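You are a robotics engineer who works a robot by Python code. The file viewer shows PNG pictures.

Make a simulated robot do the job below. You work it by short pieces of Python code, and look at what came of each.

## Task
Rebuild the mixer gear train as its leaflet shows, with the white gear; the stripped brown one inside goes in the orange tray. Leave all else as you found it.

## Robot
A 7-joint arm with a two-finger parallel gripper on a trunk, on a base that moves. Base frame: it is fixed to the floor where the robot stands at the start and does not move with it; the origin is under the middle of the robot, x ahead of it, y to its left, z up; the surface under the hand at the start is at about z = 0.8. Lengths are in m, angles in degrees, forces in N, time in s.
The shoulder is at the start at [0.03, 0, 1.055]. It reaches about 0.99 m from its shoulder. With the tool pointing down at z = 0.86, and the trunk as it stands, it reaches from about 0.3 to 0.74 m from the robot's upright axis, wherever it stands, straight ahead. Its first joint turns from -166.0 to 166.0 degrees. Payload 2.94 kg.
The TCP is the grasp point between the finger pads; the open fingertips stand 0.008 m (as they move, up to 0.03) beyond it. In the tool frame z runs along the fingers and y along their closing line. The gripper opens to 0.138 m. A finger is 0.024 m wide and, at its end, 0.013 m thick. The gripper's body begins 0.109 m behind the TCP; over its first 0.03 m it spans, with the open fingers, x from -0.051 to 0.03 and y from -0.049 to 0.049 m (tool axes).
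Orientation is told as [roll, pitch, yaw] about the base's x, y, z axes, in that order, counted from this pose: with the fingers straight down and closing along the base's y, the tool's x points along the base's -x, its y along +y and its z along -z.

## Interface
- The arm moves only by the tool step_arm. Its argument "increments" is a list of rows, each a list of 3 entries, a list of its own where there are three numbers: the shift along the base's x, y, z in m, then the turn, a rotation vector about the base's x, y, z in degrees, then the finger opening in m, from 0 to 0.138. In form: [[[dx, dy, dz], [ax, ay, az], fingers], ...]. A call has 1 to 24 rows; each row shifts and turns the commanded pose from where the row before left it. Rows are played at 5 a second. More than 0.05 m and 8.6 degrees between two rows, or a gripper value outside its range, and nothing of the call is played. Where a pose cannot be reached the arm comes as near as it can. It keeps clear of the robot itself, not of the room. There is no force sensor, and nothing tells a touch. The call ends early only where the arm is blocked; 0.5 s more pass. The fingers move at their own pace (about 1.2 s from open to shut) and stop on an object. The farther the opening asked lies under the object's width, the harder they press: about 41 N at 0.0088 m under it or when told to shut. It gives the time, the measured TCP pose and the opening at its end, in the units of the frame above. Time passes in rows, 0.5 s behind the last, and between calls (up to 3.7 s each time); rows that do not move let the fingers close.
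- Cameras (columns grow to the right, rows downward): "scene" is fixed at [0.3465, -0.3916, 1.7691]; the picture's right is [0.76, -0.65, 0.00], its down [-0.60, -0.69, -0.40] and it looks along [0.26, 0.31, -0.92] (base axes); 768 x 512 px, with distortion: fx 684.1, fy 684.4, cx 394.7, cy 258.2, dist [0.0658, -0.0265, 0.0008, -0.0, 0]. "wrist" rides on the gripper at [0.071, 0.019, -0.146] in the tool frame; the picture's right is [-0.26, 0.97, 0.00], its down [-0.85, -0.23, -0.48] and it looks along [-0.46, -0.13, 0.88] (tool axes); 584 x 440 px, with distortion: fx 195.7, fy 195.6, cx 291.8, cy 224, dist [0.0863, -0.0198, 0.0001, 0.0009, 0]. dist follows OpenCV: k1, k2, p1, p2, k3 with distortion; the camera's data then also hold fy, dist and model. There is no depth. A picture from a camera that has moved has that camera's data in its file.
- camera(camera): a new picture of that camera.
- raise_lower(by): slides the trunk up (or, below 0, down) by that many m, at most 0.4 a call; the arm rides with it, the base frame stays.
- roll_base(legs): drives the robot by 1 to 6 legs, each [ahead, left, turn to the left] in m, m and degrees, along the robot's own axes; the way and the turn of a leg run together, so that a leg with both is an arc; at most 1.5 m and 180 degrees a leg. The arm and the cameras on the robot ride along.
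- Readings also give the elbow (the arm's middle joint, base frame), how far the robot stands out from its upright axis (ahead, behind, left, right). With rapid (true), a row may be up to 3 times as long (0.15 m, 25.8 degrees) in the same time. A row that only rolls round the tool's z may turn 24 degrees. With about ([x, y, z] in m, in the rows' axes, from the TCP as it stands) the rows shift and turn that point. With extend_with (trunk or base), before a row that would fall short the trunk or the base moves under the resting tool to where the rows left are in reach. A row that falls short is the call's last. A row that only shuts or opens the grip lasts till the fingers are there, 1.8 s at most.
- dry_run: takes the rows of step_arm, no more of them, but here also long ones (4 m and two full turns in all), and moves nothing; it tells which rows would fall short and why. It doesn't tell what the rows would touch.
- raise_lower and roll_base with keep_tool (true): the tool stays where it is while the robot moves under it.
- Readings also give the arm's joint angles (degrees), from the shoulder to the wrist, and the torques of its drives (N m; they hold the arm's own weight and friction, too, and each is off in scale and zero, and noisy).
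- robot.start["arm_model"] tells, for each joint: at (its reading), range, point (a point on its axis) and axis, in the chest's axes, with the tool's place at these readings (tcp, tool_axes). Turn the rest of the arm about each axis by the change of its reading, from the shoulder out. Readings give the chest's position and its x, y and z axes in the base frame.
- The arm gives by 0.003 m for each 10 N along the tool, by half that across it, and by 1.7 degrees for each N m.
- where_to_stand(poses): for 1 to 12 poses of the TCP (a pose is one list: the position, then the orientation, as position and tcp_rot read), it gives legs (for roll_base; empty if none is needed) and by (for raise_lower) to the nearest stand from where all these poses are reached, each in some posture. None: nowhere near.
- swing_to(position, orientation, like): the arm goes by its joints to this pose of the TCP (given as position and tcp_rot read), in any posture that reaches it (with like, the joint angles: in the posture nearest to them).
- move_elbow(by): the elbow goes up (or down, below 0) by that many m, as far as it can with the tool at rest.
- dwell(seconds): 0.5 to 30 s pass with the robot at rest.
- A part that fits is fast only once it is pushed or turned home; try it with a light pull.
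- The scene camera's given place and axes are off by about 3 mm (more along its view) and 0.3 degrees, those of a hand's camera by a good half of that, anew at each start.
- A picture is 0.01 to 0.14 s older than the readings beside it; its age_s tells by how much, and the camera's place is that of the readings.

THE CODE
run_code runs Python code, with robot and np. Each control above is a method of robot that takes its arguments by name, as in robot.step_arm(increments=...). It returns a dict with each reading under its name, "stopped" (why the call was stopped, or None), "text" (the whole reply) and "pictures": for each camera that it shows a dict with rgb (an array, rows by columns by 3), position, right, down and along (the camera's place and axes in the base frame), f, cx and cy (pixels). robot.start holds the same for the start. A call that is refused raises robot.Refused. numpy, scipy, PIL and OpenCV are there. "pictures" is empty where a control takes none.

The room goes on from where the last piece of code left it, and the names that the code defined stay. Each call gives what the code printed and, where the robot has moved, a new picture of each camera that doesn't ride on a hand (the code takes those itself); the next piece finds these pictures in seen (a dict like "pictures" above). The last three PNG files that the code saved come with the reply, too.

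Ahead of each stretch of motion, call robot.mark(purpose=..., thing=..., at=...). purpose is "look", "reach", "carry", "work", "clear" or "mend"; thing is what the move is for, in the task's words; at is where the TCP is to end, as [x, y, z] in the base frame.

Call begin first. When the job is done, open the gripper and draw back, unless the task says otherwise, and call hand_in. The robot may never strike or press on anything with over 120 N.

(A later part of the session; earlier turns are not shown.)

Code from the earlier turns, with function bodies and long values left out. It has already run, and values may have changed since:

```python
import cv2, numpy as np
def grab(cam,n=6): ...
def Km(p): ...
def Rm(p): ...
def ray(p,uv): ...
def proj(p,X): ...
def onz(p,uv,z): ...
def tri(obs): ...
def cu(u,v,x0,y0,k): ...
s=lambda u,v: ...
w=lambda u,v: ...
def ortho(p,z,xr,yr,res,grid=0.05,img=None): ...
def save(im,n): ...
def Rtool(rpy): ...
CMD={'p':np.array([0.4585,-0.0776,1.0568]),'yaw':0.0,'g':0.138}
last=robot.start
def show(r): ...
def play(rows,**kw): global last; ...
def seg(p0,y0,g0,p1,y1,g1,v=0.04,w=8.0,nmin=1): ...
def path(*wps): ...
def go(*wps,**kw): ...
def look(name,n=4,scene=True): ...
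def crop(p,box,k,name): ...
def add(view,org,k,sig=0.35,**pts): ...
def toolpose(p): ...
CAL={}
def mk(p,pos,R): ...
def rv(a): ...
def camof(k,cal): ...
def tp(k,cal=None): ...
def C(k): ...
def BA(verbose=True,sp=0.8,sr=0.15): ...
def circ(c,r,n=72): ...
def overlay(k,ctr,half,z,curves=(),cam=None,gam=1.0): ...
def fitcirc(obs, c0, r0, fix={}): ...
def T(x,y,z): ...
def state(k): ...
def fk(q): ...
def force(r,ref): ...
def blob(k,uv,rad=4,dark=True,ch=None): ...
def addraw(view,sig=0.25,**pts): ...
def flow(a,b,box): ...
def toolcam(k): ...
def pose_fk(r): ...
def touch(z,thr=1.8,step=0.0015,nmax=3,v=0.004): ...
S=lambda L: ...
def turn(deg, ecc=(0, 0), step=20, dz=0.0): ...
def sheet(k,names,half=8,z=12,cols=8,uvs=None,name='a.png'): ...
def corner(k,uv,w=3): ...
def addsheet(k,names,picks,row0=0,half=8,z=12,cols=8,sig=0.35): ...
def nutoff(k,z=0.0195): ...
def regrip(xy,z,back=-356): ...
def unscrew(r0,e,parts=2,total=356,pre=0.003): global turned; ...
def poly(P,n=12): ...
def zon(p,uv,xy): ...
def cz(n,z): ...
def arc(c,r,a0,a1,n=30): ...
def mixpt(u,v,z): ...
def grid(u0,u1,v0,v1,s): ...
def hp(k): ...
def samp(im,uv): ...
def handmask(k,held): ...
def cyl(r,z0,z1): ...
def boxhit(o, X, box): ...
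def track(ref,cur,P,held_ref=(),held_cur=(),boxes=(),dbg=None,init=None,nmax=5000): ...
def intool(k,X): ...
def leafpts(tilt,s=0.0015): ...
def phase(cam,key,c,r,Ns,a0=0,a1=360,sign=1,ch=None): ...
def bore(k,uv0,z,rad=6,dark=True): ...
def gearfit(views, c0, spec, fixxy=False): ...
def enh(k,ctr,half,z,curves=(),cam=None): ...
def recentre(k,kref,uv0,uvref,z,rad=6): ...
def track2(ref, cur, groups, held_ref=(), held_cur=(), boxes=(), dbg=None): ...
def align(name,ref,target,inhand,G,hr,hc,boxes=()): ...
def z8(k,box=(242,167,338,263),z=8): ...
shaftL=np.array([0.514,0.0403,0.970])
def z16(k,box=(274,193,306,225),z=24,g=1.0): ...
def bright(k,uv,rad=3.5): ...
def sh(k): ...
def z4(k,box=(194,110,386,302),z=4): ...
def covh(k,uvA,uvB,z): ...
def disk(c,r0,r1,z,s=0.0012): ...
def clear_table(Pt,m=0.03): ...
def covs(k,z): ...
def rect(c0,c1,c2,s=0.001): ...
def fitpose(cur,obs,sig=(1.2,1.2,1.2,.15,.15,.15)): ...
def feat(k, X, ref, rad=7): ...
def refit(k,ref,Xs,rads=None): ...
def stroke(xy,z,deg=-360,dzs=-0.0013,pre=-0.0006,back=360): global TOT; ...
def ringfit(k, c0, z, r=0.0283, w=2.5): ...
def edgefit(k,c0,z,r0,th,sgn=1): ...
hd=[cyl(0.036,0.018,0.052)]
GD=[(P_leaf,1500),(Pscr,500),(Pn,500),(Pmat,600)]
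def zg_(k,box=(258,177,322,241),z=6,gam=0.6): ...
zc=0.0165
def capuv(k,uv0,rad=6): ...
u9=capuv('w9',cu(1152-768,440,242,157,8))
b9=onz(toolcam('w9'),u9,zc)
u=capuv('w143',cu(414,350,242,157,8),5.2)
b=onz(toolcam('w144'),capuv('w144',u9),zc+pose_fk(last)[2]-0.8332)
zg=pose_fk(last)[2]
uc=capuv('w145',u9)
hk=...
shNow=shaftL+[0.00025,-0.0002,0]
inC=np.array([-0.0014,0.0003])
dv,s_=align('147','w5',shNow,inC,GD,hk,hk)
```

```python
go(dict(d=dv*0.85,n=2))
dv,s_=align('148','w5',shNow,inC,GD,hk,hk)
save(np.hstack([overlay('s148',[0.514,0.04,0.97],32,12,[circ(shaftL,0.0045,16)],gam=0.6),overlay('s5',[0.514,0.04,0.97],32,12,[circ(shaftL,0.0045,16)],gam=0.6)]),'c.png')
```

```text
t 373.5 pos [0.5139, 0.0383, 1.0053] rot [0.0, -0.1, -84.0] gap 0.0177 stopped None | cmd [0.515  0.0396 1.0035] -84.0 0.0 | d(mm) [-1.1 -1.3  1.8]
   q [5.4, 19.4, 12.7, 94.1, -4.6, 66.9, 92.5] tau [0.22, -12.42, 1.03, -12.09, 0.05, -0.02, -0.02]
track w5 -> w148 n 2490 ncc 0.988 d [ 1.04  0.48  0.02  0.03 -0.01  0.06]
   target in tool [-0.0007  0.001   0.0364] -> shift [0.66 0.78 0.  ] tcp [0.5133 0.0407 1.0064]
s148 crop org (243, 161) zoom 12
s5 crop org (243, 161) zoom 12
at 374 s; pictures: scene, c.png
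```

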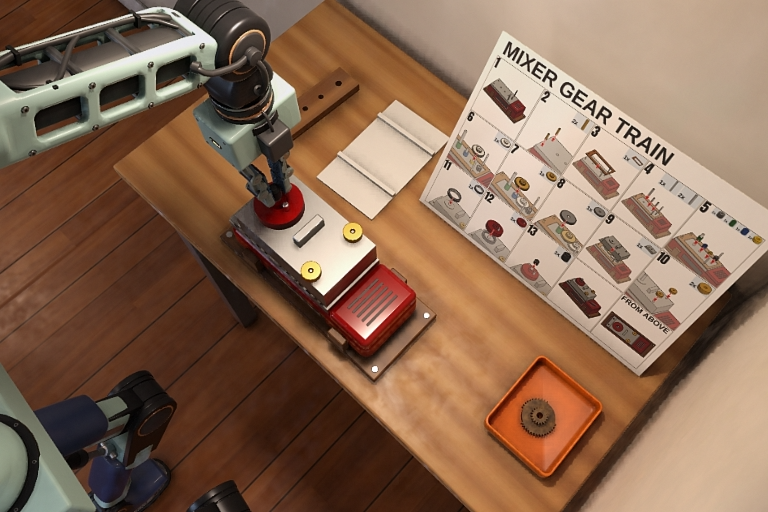

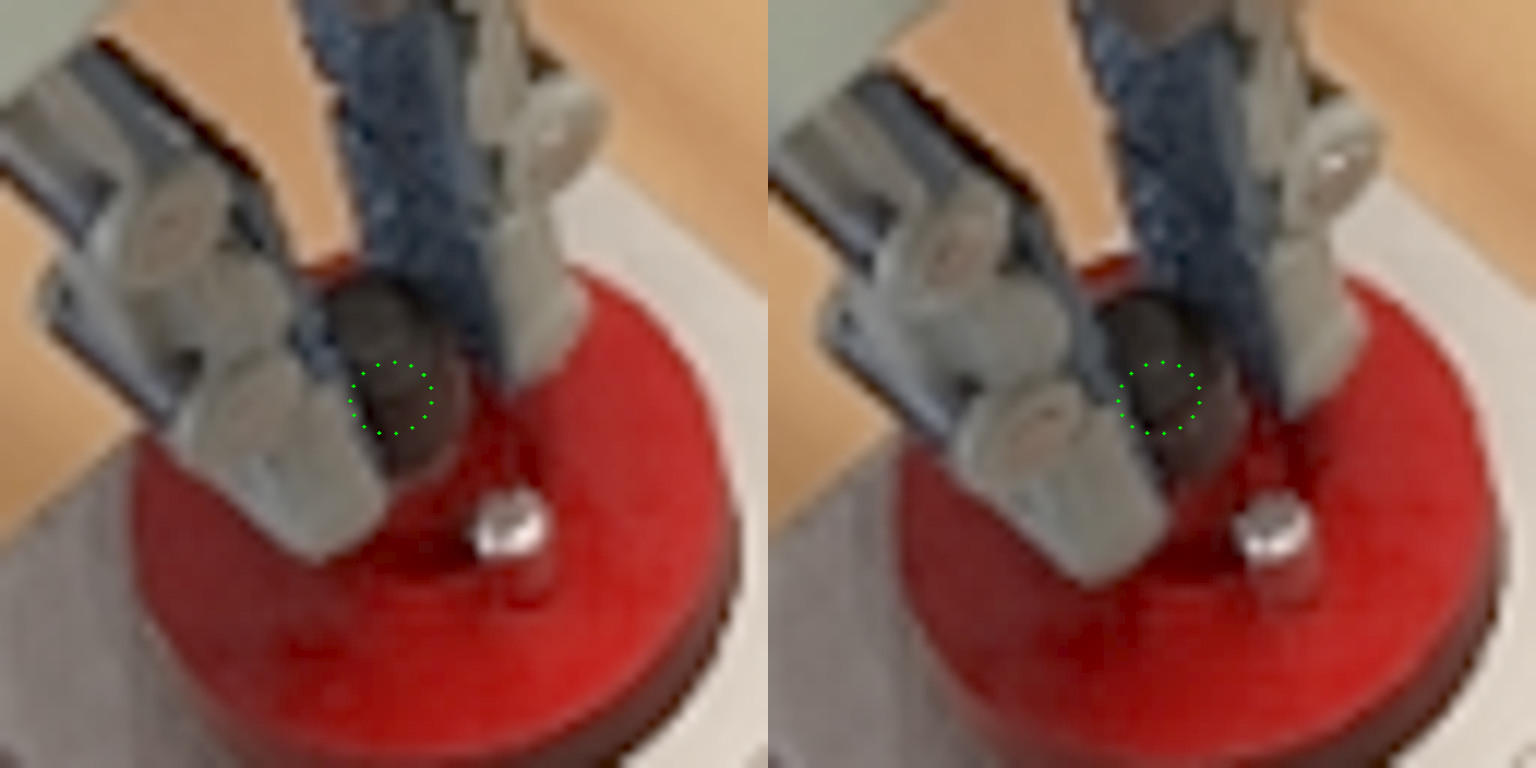

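```python
ra=last
r=go(dict(d=dv*0.6+[0,0,-0.0012]),dict(d=[0,0,-0.004],v=0.002)); F=force(r,ra); print(pose_fk(r))
dv,s_=align('149','w5',shNow,inC,GD,hk,hk)
save(np.hstack([zg_('w149',(258,177,322,241),12),zg_('w5',(258,177,322,241),12)]),'b.png')
save(np.hstack([overlay('s149',[0.514,0.04,0.97],32,12,[circ(shaftL,0.0045,16)],gam=0.6),overlay('s5',[0.514,0.04,0.97],32,12,[circ(shaftL,0.0045,16)],gam=0.6)]),'c.png')
```

```text
t 374.4 pos [0.5145, 0.0394, 0.9989] rot [0.0, -0.1, -84.0] gap 0.0177 stopped None | cmd [0.5153 0.0401 0.9983] -84.0 0.0 | d(mm) [-0.8 -0.7  0.6]
   q [5.3, 19.8, 12.7, 94.6, -4.7, 66.1, 92.6] tau [0.12, -12.03, 0.79, -10.92, -0.1, 0.07, -0.01]
   force by hand on thing ~ [-1.5 -0.3 -1. ] tau7 0.01
[0.5143 0.0402 1.0001]
track w5 -> w149 n 2490 ncc 0.994 d [0.62 0.1  0.54 0.04 0.08 0.09]
   target in tool [-0.0012  0.0006  0.03  ] -> shift [0.26 0.21 0.  ] tcp [0.5136 0.0412 1.    ]
s149 crop org (243, 161) zoom 12
s5 crop org (243, 161) zoom 12
at 374 s; pictures: scene, b.png, c.png
```

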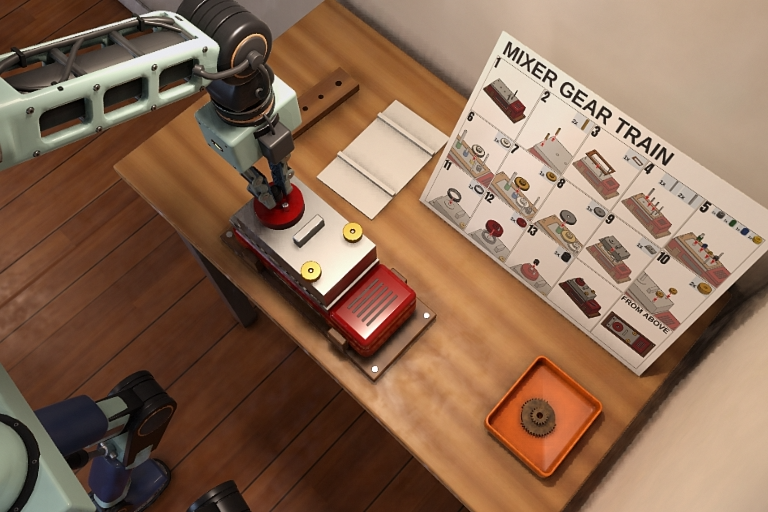

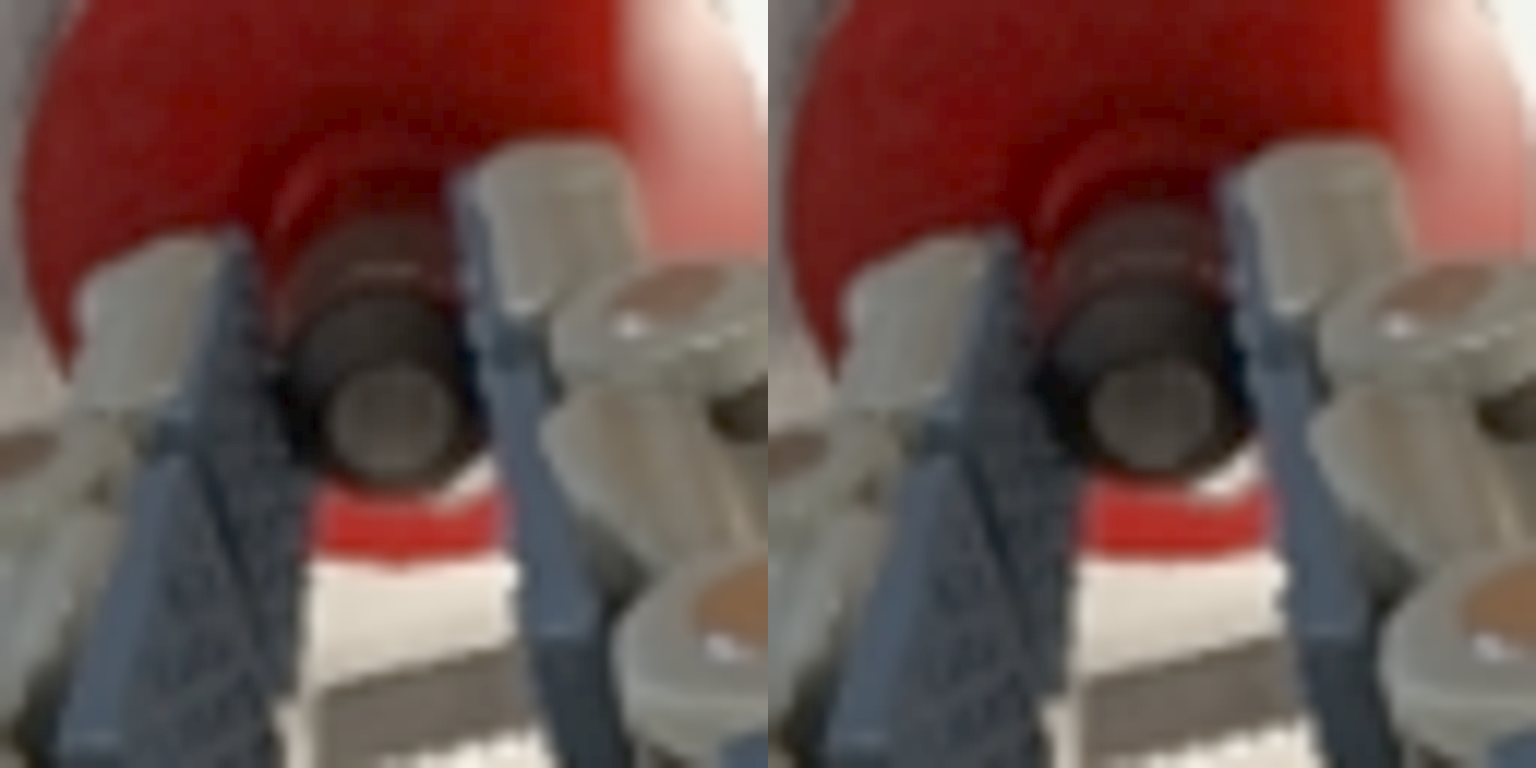

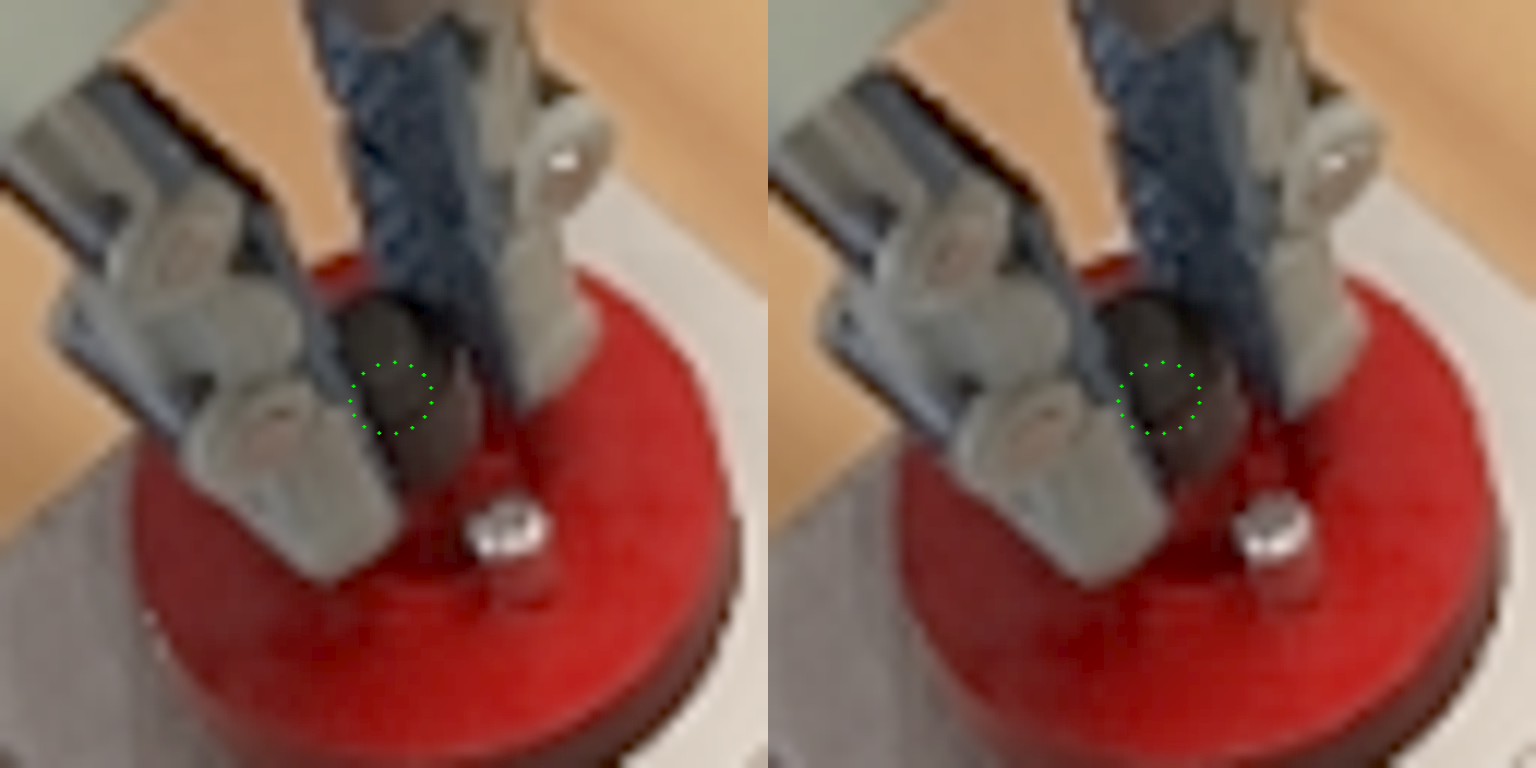

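```python
robot.mark(purpose='work',thing='black cap',at=[0.5147,0.0408,0.9953])
rfree=last
for dz_ in (-0.004,-0.003,-0.003,-0.002,-0.002):
    r=go(dict(d=[0,0,dz_],v=0.002)); F=force(r,rfree); print(pose_fk(r))
    if F[2]<-20: break
dv,s_=align('150','w3',shNow,inC,GD,hk,hk); state('w3')
save(np.hstack([zg_('w150',(258,177,322,241),12),zg_('w3',(258,177,322,241),12)]),'b.png')
save(np.hstack([overlay('s150',[0.514,0.04,0.97],32,12,[circ(shaftL,0.0045,16)],gam=0.6),overlay('s3',[0.514,0.04,0.97],32,12,[circ(shaftL,0.0045,16)],gam=0.6)]),'c.png')
```

```text
t 375.1 pos [0.5141, 0.0386, 0.9958] rot [0.1, 0.1, -84.0] gap 0.0177 stopped None | cmd [0.5153 0.0401 0.9943] -84.0 0.0 | d(mm) [-1.2 -1.5  1.5]
   q [5.2, 20.0, 12.6, 95.0, -4.7, 65.5, 92.7] tau [-0.22, -12.5, 0.91, -10.63, 0.0, 0.18, -0.03]
   force by hand on thing ~ [-1.2  0.4  0.9] tau7 -0.02
[0.5142 0.0405 0.996 ]
t 375.5 pos [0.5141, 0.0387, 0.9957] rot [0.1, 0.1, -84.0] gap 0.0177 stopped None | cmd [0.5153 0.0401 0.9913] -84.0 0.0 | d(mm) [-1.2 -1.4  4.4]
   q [5.2, 20.0, 12.6, 95.0, -4.8, 65.4, 92.7] tau [0.39, -10.45, 0.81, -9.39, 0.02, -0.03, -0.06]
   force by hand on thing ~ [-0.5 -0.1 -3.5] tau7 -0.05
[0.5148 0.0402 0.996 ]
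t 376.2 pos [0.5145, 0.0402, 0.9946] rot [0.3, -0.1, -84.1] gap 0.0177 stopped None | cmd [0.5153 0.0401 0.9883] -84.0 0.0 | d(mm) [-0.8  0.1  6.3]
   q [5.2, 20.1, 12.6, 95.1, -4.8, 65.1, 92.8] tau [0.22, -8.26, 0.59, -7.0, 0.03, -0.04, -0.02]
   force by hand on thing ~ [-1.8 -0.1 -8.3] tau7 -0.01
[0.5154 0.0404 0.9946]
t 376.5 pos [0.5146, 0.0401, 0.9947] rot [0.3, 0.0, -84.1] gap 0.0177 stopped None | cmd [0.5153 0.0401 0.9863] -84.0 0.0 | d(mm) [-0.7  0.   8.4]
   q [5.2, 20.1, 12.6, 95.1, -4.7, 65.0, 92.7] tau [1.09, -7.24, 0.06, -5.8, -0.35, -0.19, -0.14]
   force by hand on thing ~ [ -2.1  -1.5 -10.7] tau7 -0.13
[0.5158 0.0409 0.9946]
t 377.0 pos [0.5146, 0.0401, 0.9946] rot [0.3, 0.1, -84.1] gap 0.0177 stopped None | cmd [0.5153 0.0401 0.9843] -84.0 0.0 | d(mm) [-0.7  0.  10.3]
   q [5.3, 20.2, 12.6, 95.1, -4.6, 64.9, 92.5] tau [0.92, -4.63, -0.66, -3.39, -0.54, -0.42, -0.01]
   force by hand on thing ~ [ -2.5  -2.  -16.6] tau7 0.0
[0.5162 0.0405 0.9938]
track w3 -> w150 n 2490 ncc 0.99 d [-0.11  0.02  0.17  0.13 -0.06 -0.03]
   target in tool [-0.0015  0.      0.0252] -> shift [-0.25 -0.15  0.  ] tcp [0.514  0.0415 0.9952]
w3 tcp [0.514  0.0408 0.995 ] rot [ -0.22   0.1  -84.16] -cmd [-0.7  0.4 -0.9] gap 0.0175
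s150 crop org (243, 161) zoom 12
s3 crop org (243, 161) zoom 12
at 377 s; pictures: scene, b.png, c.png
```

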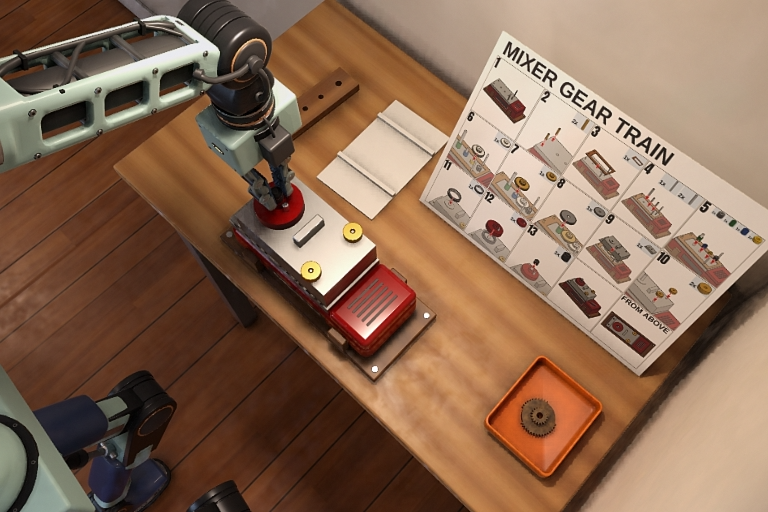

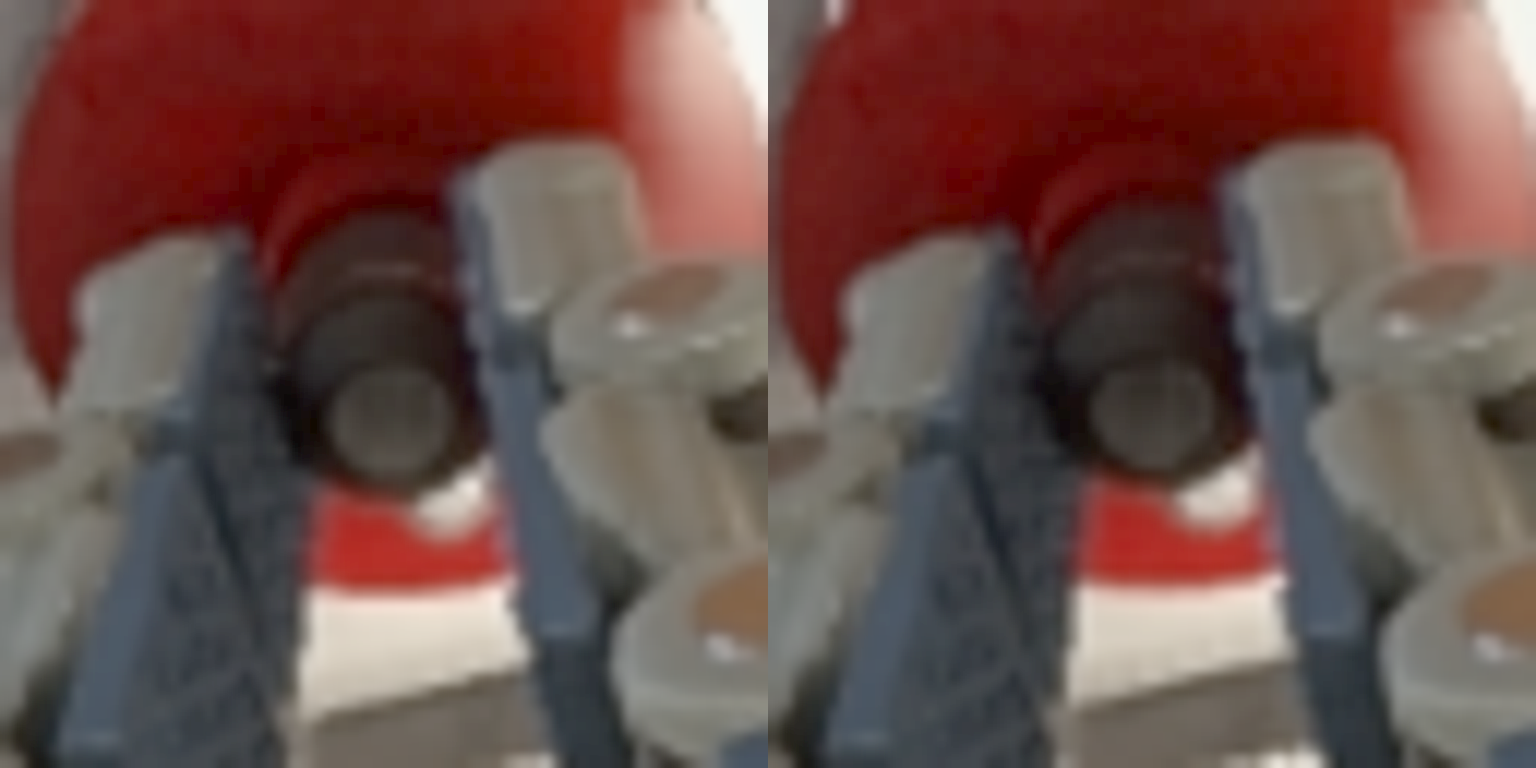

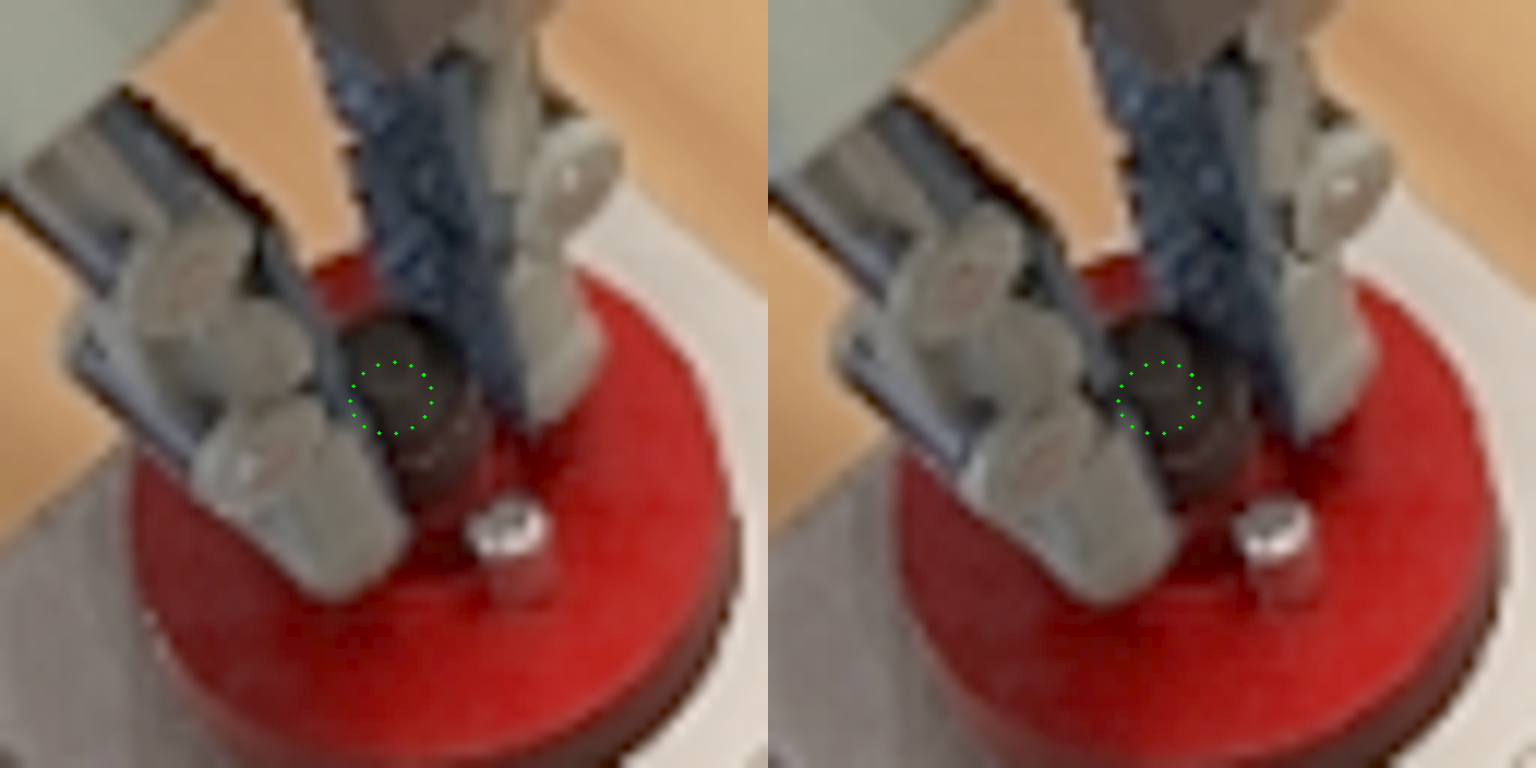

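```python
r=go(dict(p=[CMD['p'][0],CMD['p'][1],0.9935],v=0.005),dict(d=[0,0,0.003],v=0.0015)); F=force(r,rfree); print(pose_fk(r))
dv,s_=align('151','w3',shNow,inC,GD,hk,hk)
save(np.hstack([zg_('w151',(258,177,322,241),12),zg_('w150',(258,177,322,241),12)]),'b.png')
save(np.hstack([overlay('s151',[0.514,0.04,0.97],32,12,gam=0.6),overlay('s150',[0.514,0.04,0.97],32,12,gam=0.6)]),'c.png')
```

```text
t 378.2 pos [0.516, 0.0401, 0.9996] rot [0.2, 0.0, -84.1] gap 0.0177 stopped None | cmd [0.5153 0.0401 0.9965] -84.0 0.0 | d(mm) [0.7 0.  3.1]
   q [5.1, 19.8, 12.4, 94.8, -4.6, 65.8, 92.6] tau [0.43, -12.64, 0.92, -11.85, -0.06, 0.17, 0.04]
   force by hand on thing ~ [ 0.6 -0.1  1.5] tau7 0.05
[0.5144 0.04   0.9988]
track w3 -> w151 n 2490 ncc 0.986 d [-0.78 -0.15  0.1   0.07 -0.03 -0.07]
   target in tool [-0.0012  0.0007  0.0288] -> shift [0.35 0.2  0.  ] tcp [0.5135 0.0412 0.9988]
s151 crop org (243, 161) zoom 12
s150 crop org (243, 161) zoom 12
at 378 s; pictures: scene, b.png, c.png
```

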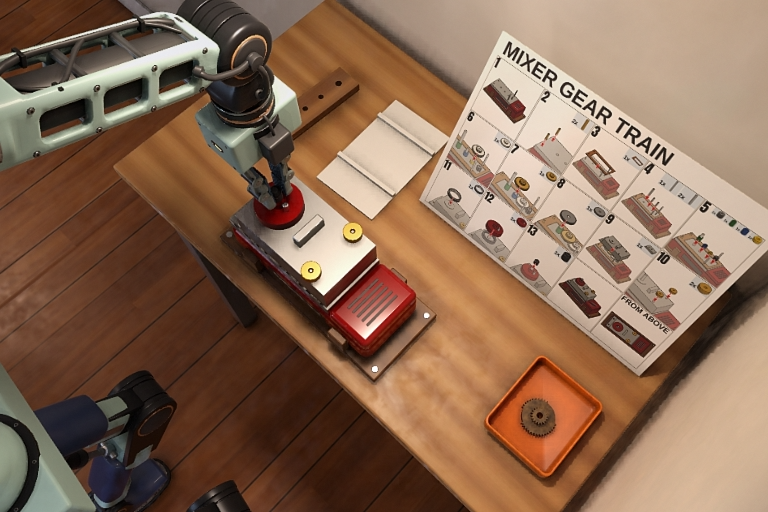

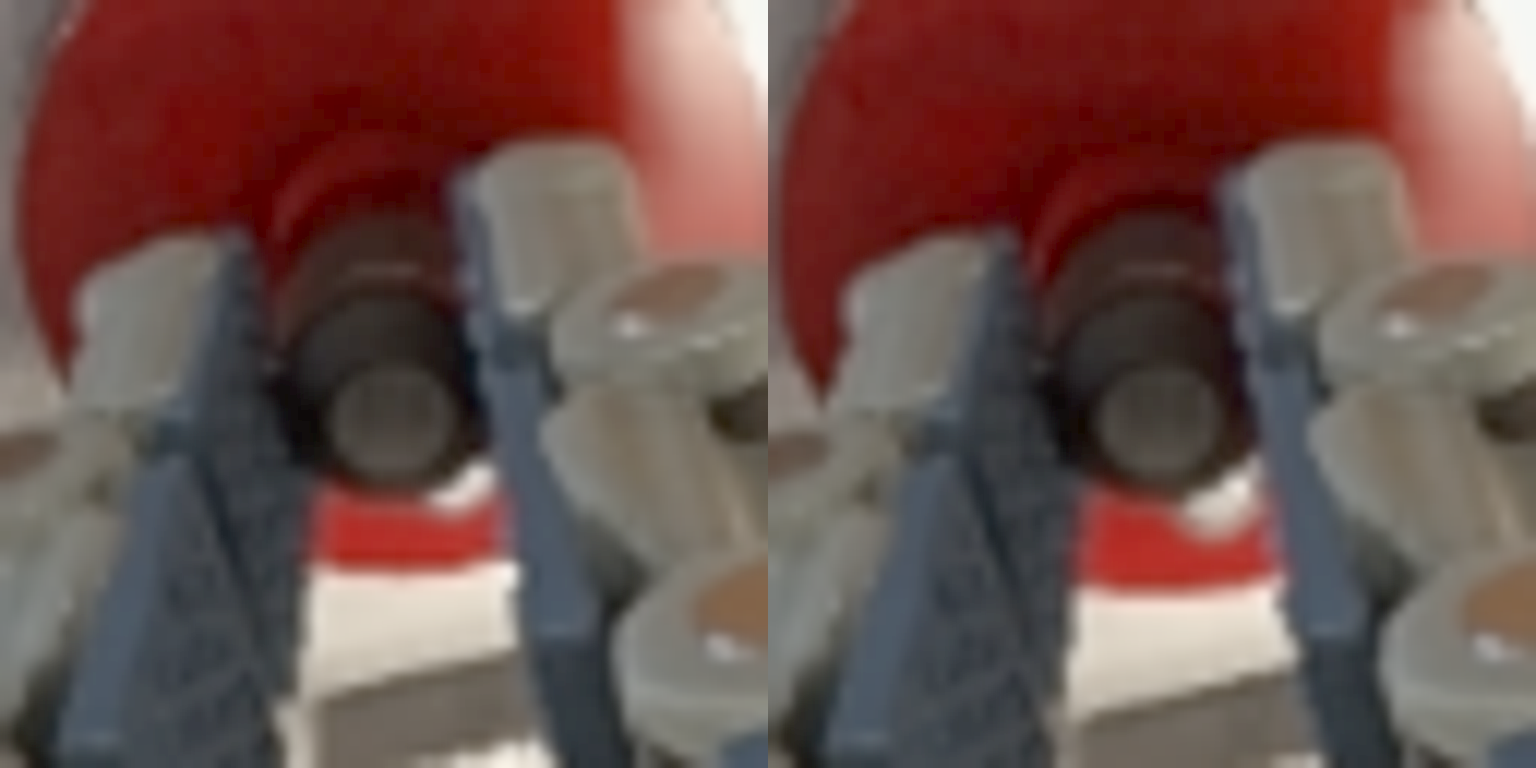

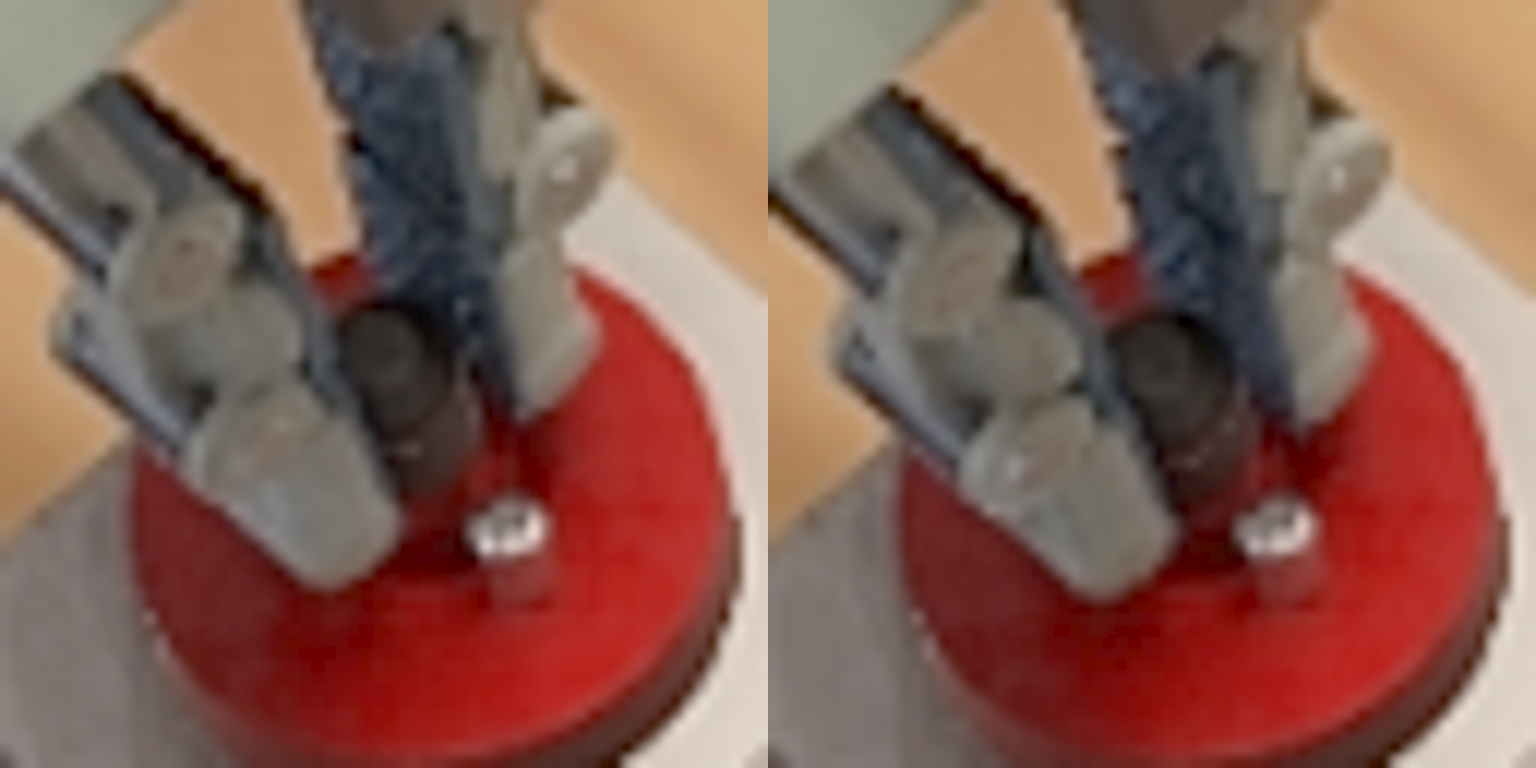

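```python
robot.mark(purpose='work',thing='black cap',at=[0.5147,0.0408,0.9953])
go(dict(p=[CMD['p'][0],CMD['p'][1],1.0095],v=0.007),dict(p=[CMD['p'][0],CMD['p'][1],1.005],v=0.005))
dv,s_=align('152','w5',shNow,inC,GD,hk,hk)
save(np.hstack([zg_('w152',(258,177,322,241),12),zg_('w148',(258,177,322,241),12)]),'b.png')
save(np.hstack([overlay('s152',[0.514,0.04,0.97],32,12,[circ(shaftL,0.0045,16)],gam=0.6),overlay('s148',[0.514,0.04,0.97],32,12,[circ(shaftL,0.0045,16)],gam=0.6)]),'c.png')
```

```text
t 379.1 pos [0.5148, 0.0391, 1.0076] rot [0.1, 0.0, -84.1] gap 0.0177 stopped None | cmd [0.5153 0.0401 1.005 ] -84.0 0.0 | d(mm) [-0.5 -1.   2.6]
   q [5.1, 19.5, 12.3, 93.7, -4.5, 67.2, 92.4] tau [0.13, -12.93, 0.82, -11.7, 0.1, 0.0, -0.03]
track w5 -> w152 n 2490 ncc 0.989 d [-0.18  1.11  0.33  0.01  0.06  0.06]
   target in tool [-0.0003  0.0002  0.0373] -> shift [-0.2   1.13  0.  ] tcp [0.5141 0.0403 1.0073]
s152 crop org (243, 161) zoom 12
s148 crop org (243, 161) zoom 12
at 379 s; pictures: scene, b.png, c.png
```

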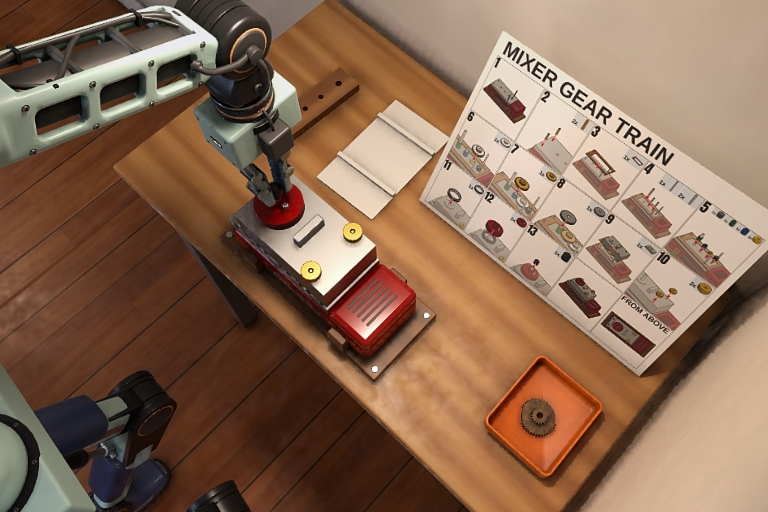

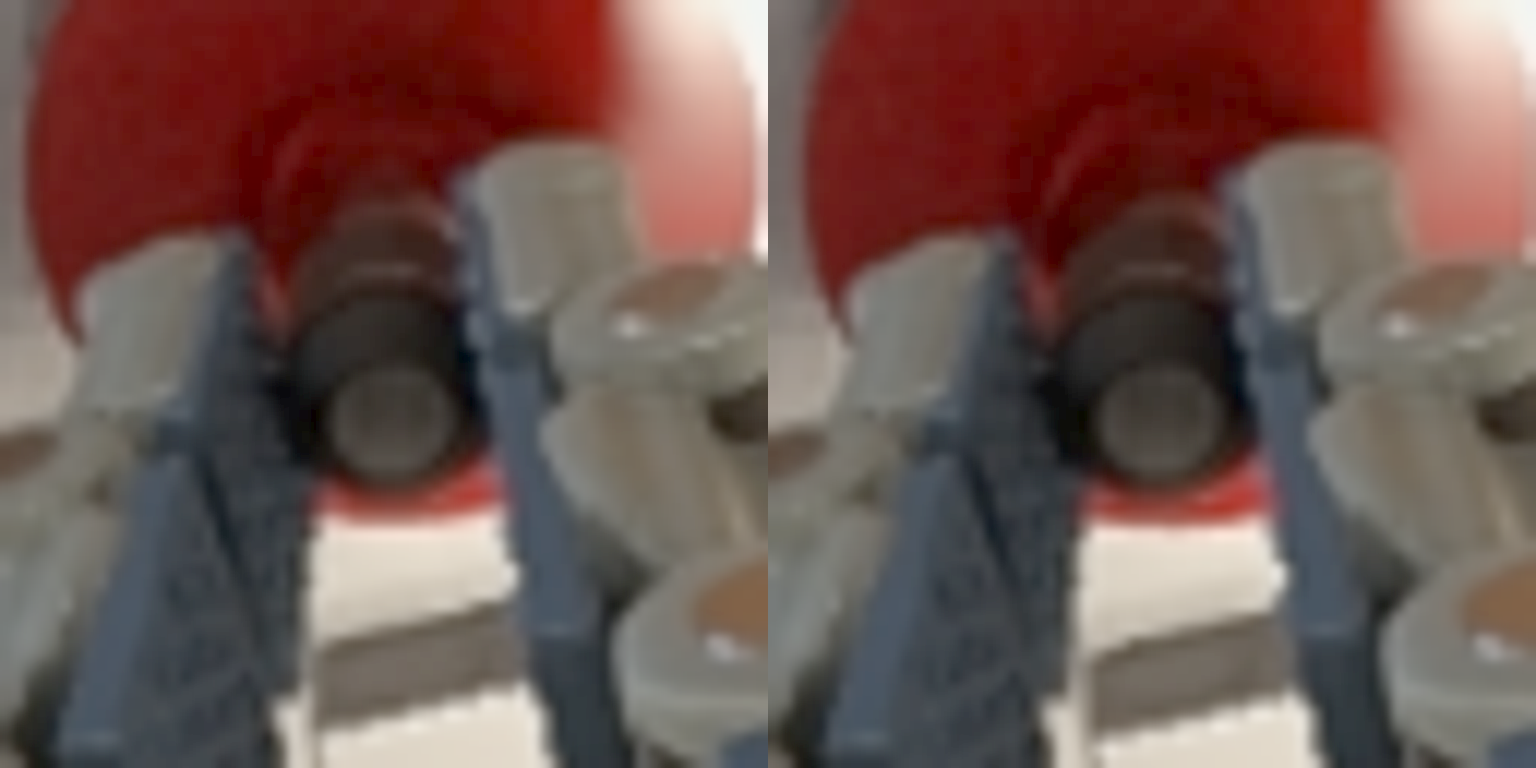

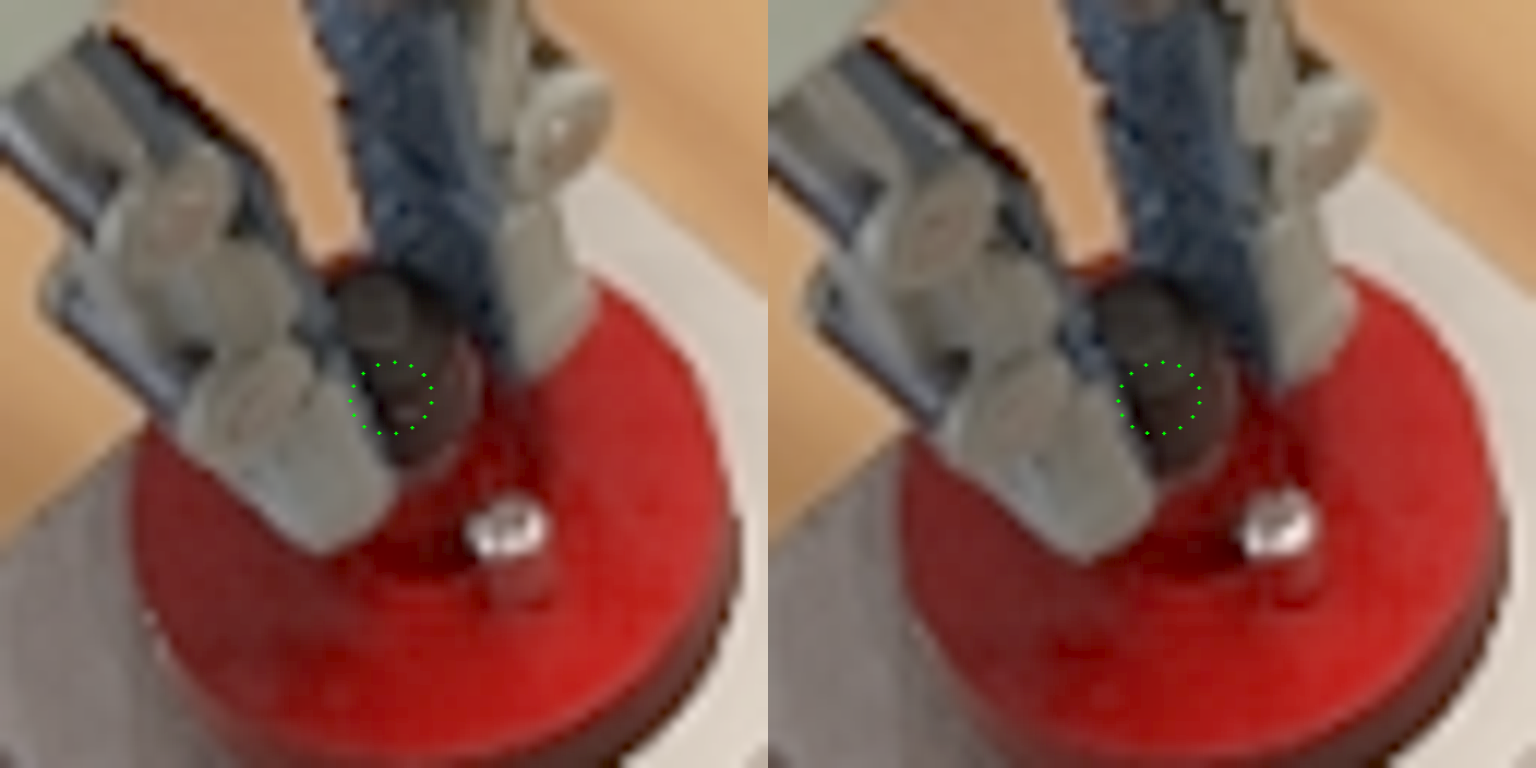

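```python
ra=last
r=go(dict(d=[-0.0001,0.0006,-0.0015]),dict(d=[0,0,-0.006],v=0.002)); F=force(r,ra); print(pose_fk(r))
if F[2]>-3.5:
    rfree=r
    for dz_ in (-0.005,-0.003,-0.003,-0.003,-0.003,-0.002):
        r=go(dict(d=[0,0,dz_],v=0.002)); F=force(r,rfree); print(pose_fk(r))
        if F[2]<-22: break
dv,s_=align('153','w3',shNow,inC,GD,hk,hk)
save(np.hstack([zg_('w153',(258,177,322,241),12),zg_('w150',(258,177,322,241),12)]),'b.png')
save(np.hstack([overlay('s153',[0.514,0.04,0.97],32,12,gam=0.6),overlay('s3',[0.514,0.04,0.97],32,12,gam=0.6)]),'c.png')
```

```text
t 380.2 pos [0.515, 0.0404, 0.9988] rot [0.1, 0.0, -84.1] gap 0.0177 stopped None | cmd [0.5152 0.0407 0.9975] -84.0 0.0 | d(mm) [-0.2 -0.3  1.3]
   q [4.9, 19.8, 12.3, 94.6, -4.6, 66.0, 92.6] tau [0.33, -13.83, 0.7, -11.49, 0.08, 0.04, -0.12]
   force by hand on thing ~ [-1.3 -0.4  1.7] tau7 -0.09
[0.5147 0.0408 0.9999]
t 381.1 pos [0.5149, 0.0392, 0.9959] rot [0.2, 0.0, -84.1] gap 0.0177 stopped None | cmd [0.5152 0.0407 0.9925] -84.0 0.0 | d(mm) [-0.3 -1.5  3.4]
   q [4.9, 20.1, 12.2, 94.9, -4.6, 65.5, 92.6] tau [0.16, -11.66, 0.82, -9.21, -0.04, -0.05, 0.01]
   force by hand on thing ~ [-1.   0.3 -4.8] tau7 0.13
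[0.5148 0.0402 0.9956]
t 381.7 pos [0.5149, 0.0391, 0.9957] rot [0.3, -0.1, -84.1] gap 0.0177 stopped None | cmd [0.5152 0.0407 0.9895] -84.0 0.0 | d(mm) [-0.3 -1.6  6.2]
   q [4.9, 20.1, 12.2, 95.0, -4.6, 65.3, 92.6] tau [0.12, -8.29, 0.35, -6.95, -0.06, -0.22, 0.01]
   force by hand on thing ~ [ -0.6   0.1 -12. ] tau7 0.13
[0.5151 0.0403 0.995 ]
t 382.3 pos [0.5143, 0.0398, 0.9949] rot [0.4, 0.0, -84.1] gap 0.0177 stopped None | cmd [0.5152 0.0407 0.9865] -84.0 0.0 | d(mm) [-0.9 -0.9  8.4]
   q [4.9, 20.0, 12.2, 95.2, -4.6, 64.9, 92.6] tau [0.75, -6.38, 0.12, -4.49, -0.12, -0.13, -0.05]
   force by hand on thing ~ [ -2.4  -0.8 -16.2] tau7 0.07
[0.5157 0.0405 0.9947]
t 382.9 pos [0.5144, 0.0398, 0.9949] rot [0.5, 0.0, -84.1] gap 0.0177 stopped None | cmd [0.5152 0.0407 0.9835] -84.0 0.0 | d(mm) [-0.8 -0.9 11.4]
   q [4.9, 20.1, 12.1, 95.1, -4.6, 64.9, 92.5] tau [1.39, -3.7, -0.43, -2.68, -0.38, -0.27, -0.16]
   force by hand on thing ~ [ -1.9  -1.8 -21.9] tau7 -0.04
[0.5163 0.0397 0.9944]
t 383.4 pos [0.5145, 0.04, 0.9949] rot [0.5, 0.0, -84.1] gap 0.0177 stopped None | cmd [0.5152 0.0407 0.9805] -84.0 0.0 | d(mm) [-0.7 -0.7 14.4]
   q [4.9, 20.1, 12.1, 95.1, -4.6, 64.8, 92.6] tau [0.08, -1.53, -0.39, -1.23, -0.15, -0.4, -0.06]
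   force by hand on thing ~ [ -1.7  -0.3 -26.5] tau7 0.06
[0.5168 0.0398 0.9944]
track w3 -> w153 n 2490 ncc 0.99 d [-0.49  1.35 -0.33  0.13 -0.03 -0.05]
   target in tool [-0.0016  0.0001  0.0253] -> shift [-0.13 -0.24  0.  ] tcp [0.5138 0.0416 0.9953]
s153 crop org (243, 161) zoom 12
s3 crop org (243, 161) zoom 12
at 383 s; pictures: scene, b.png, c.png
```

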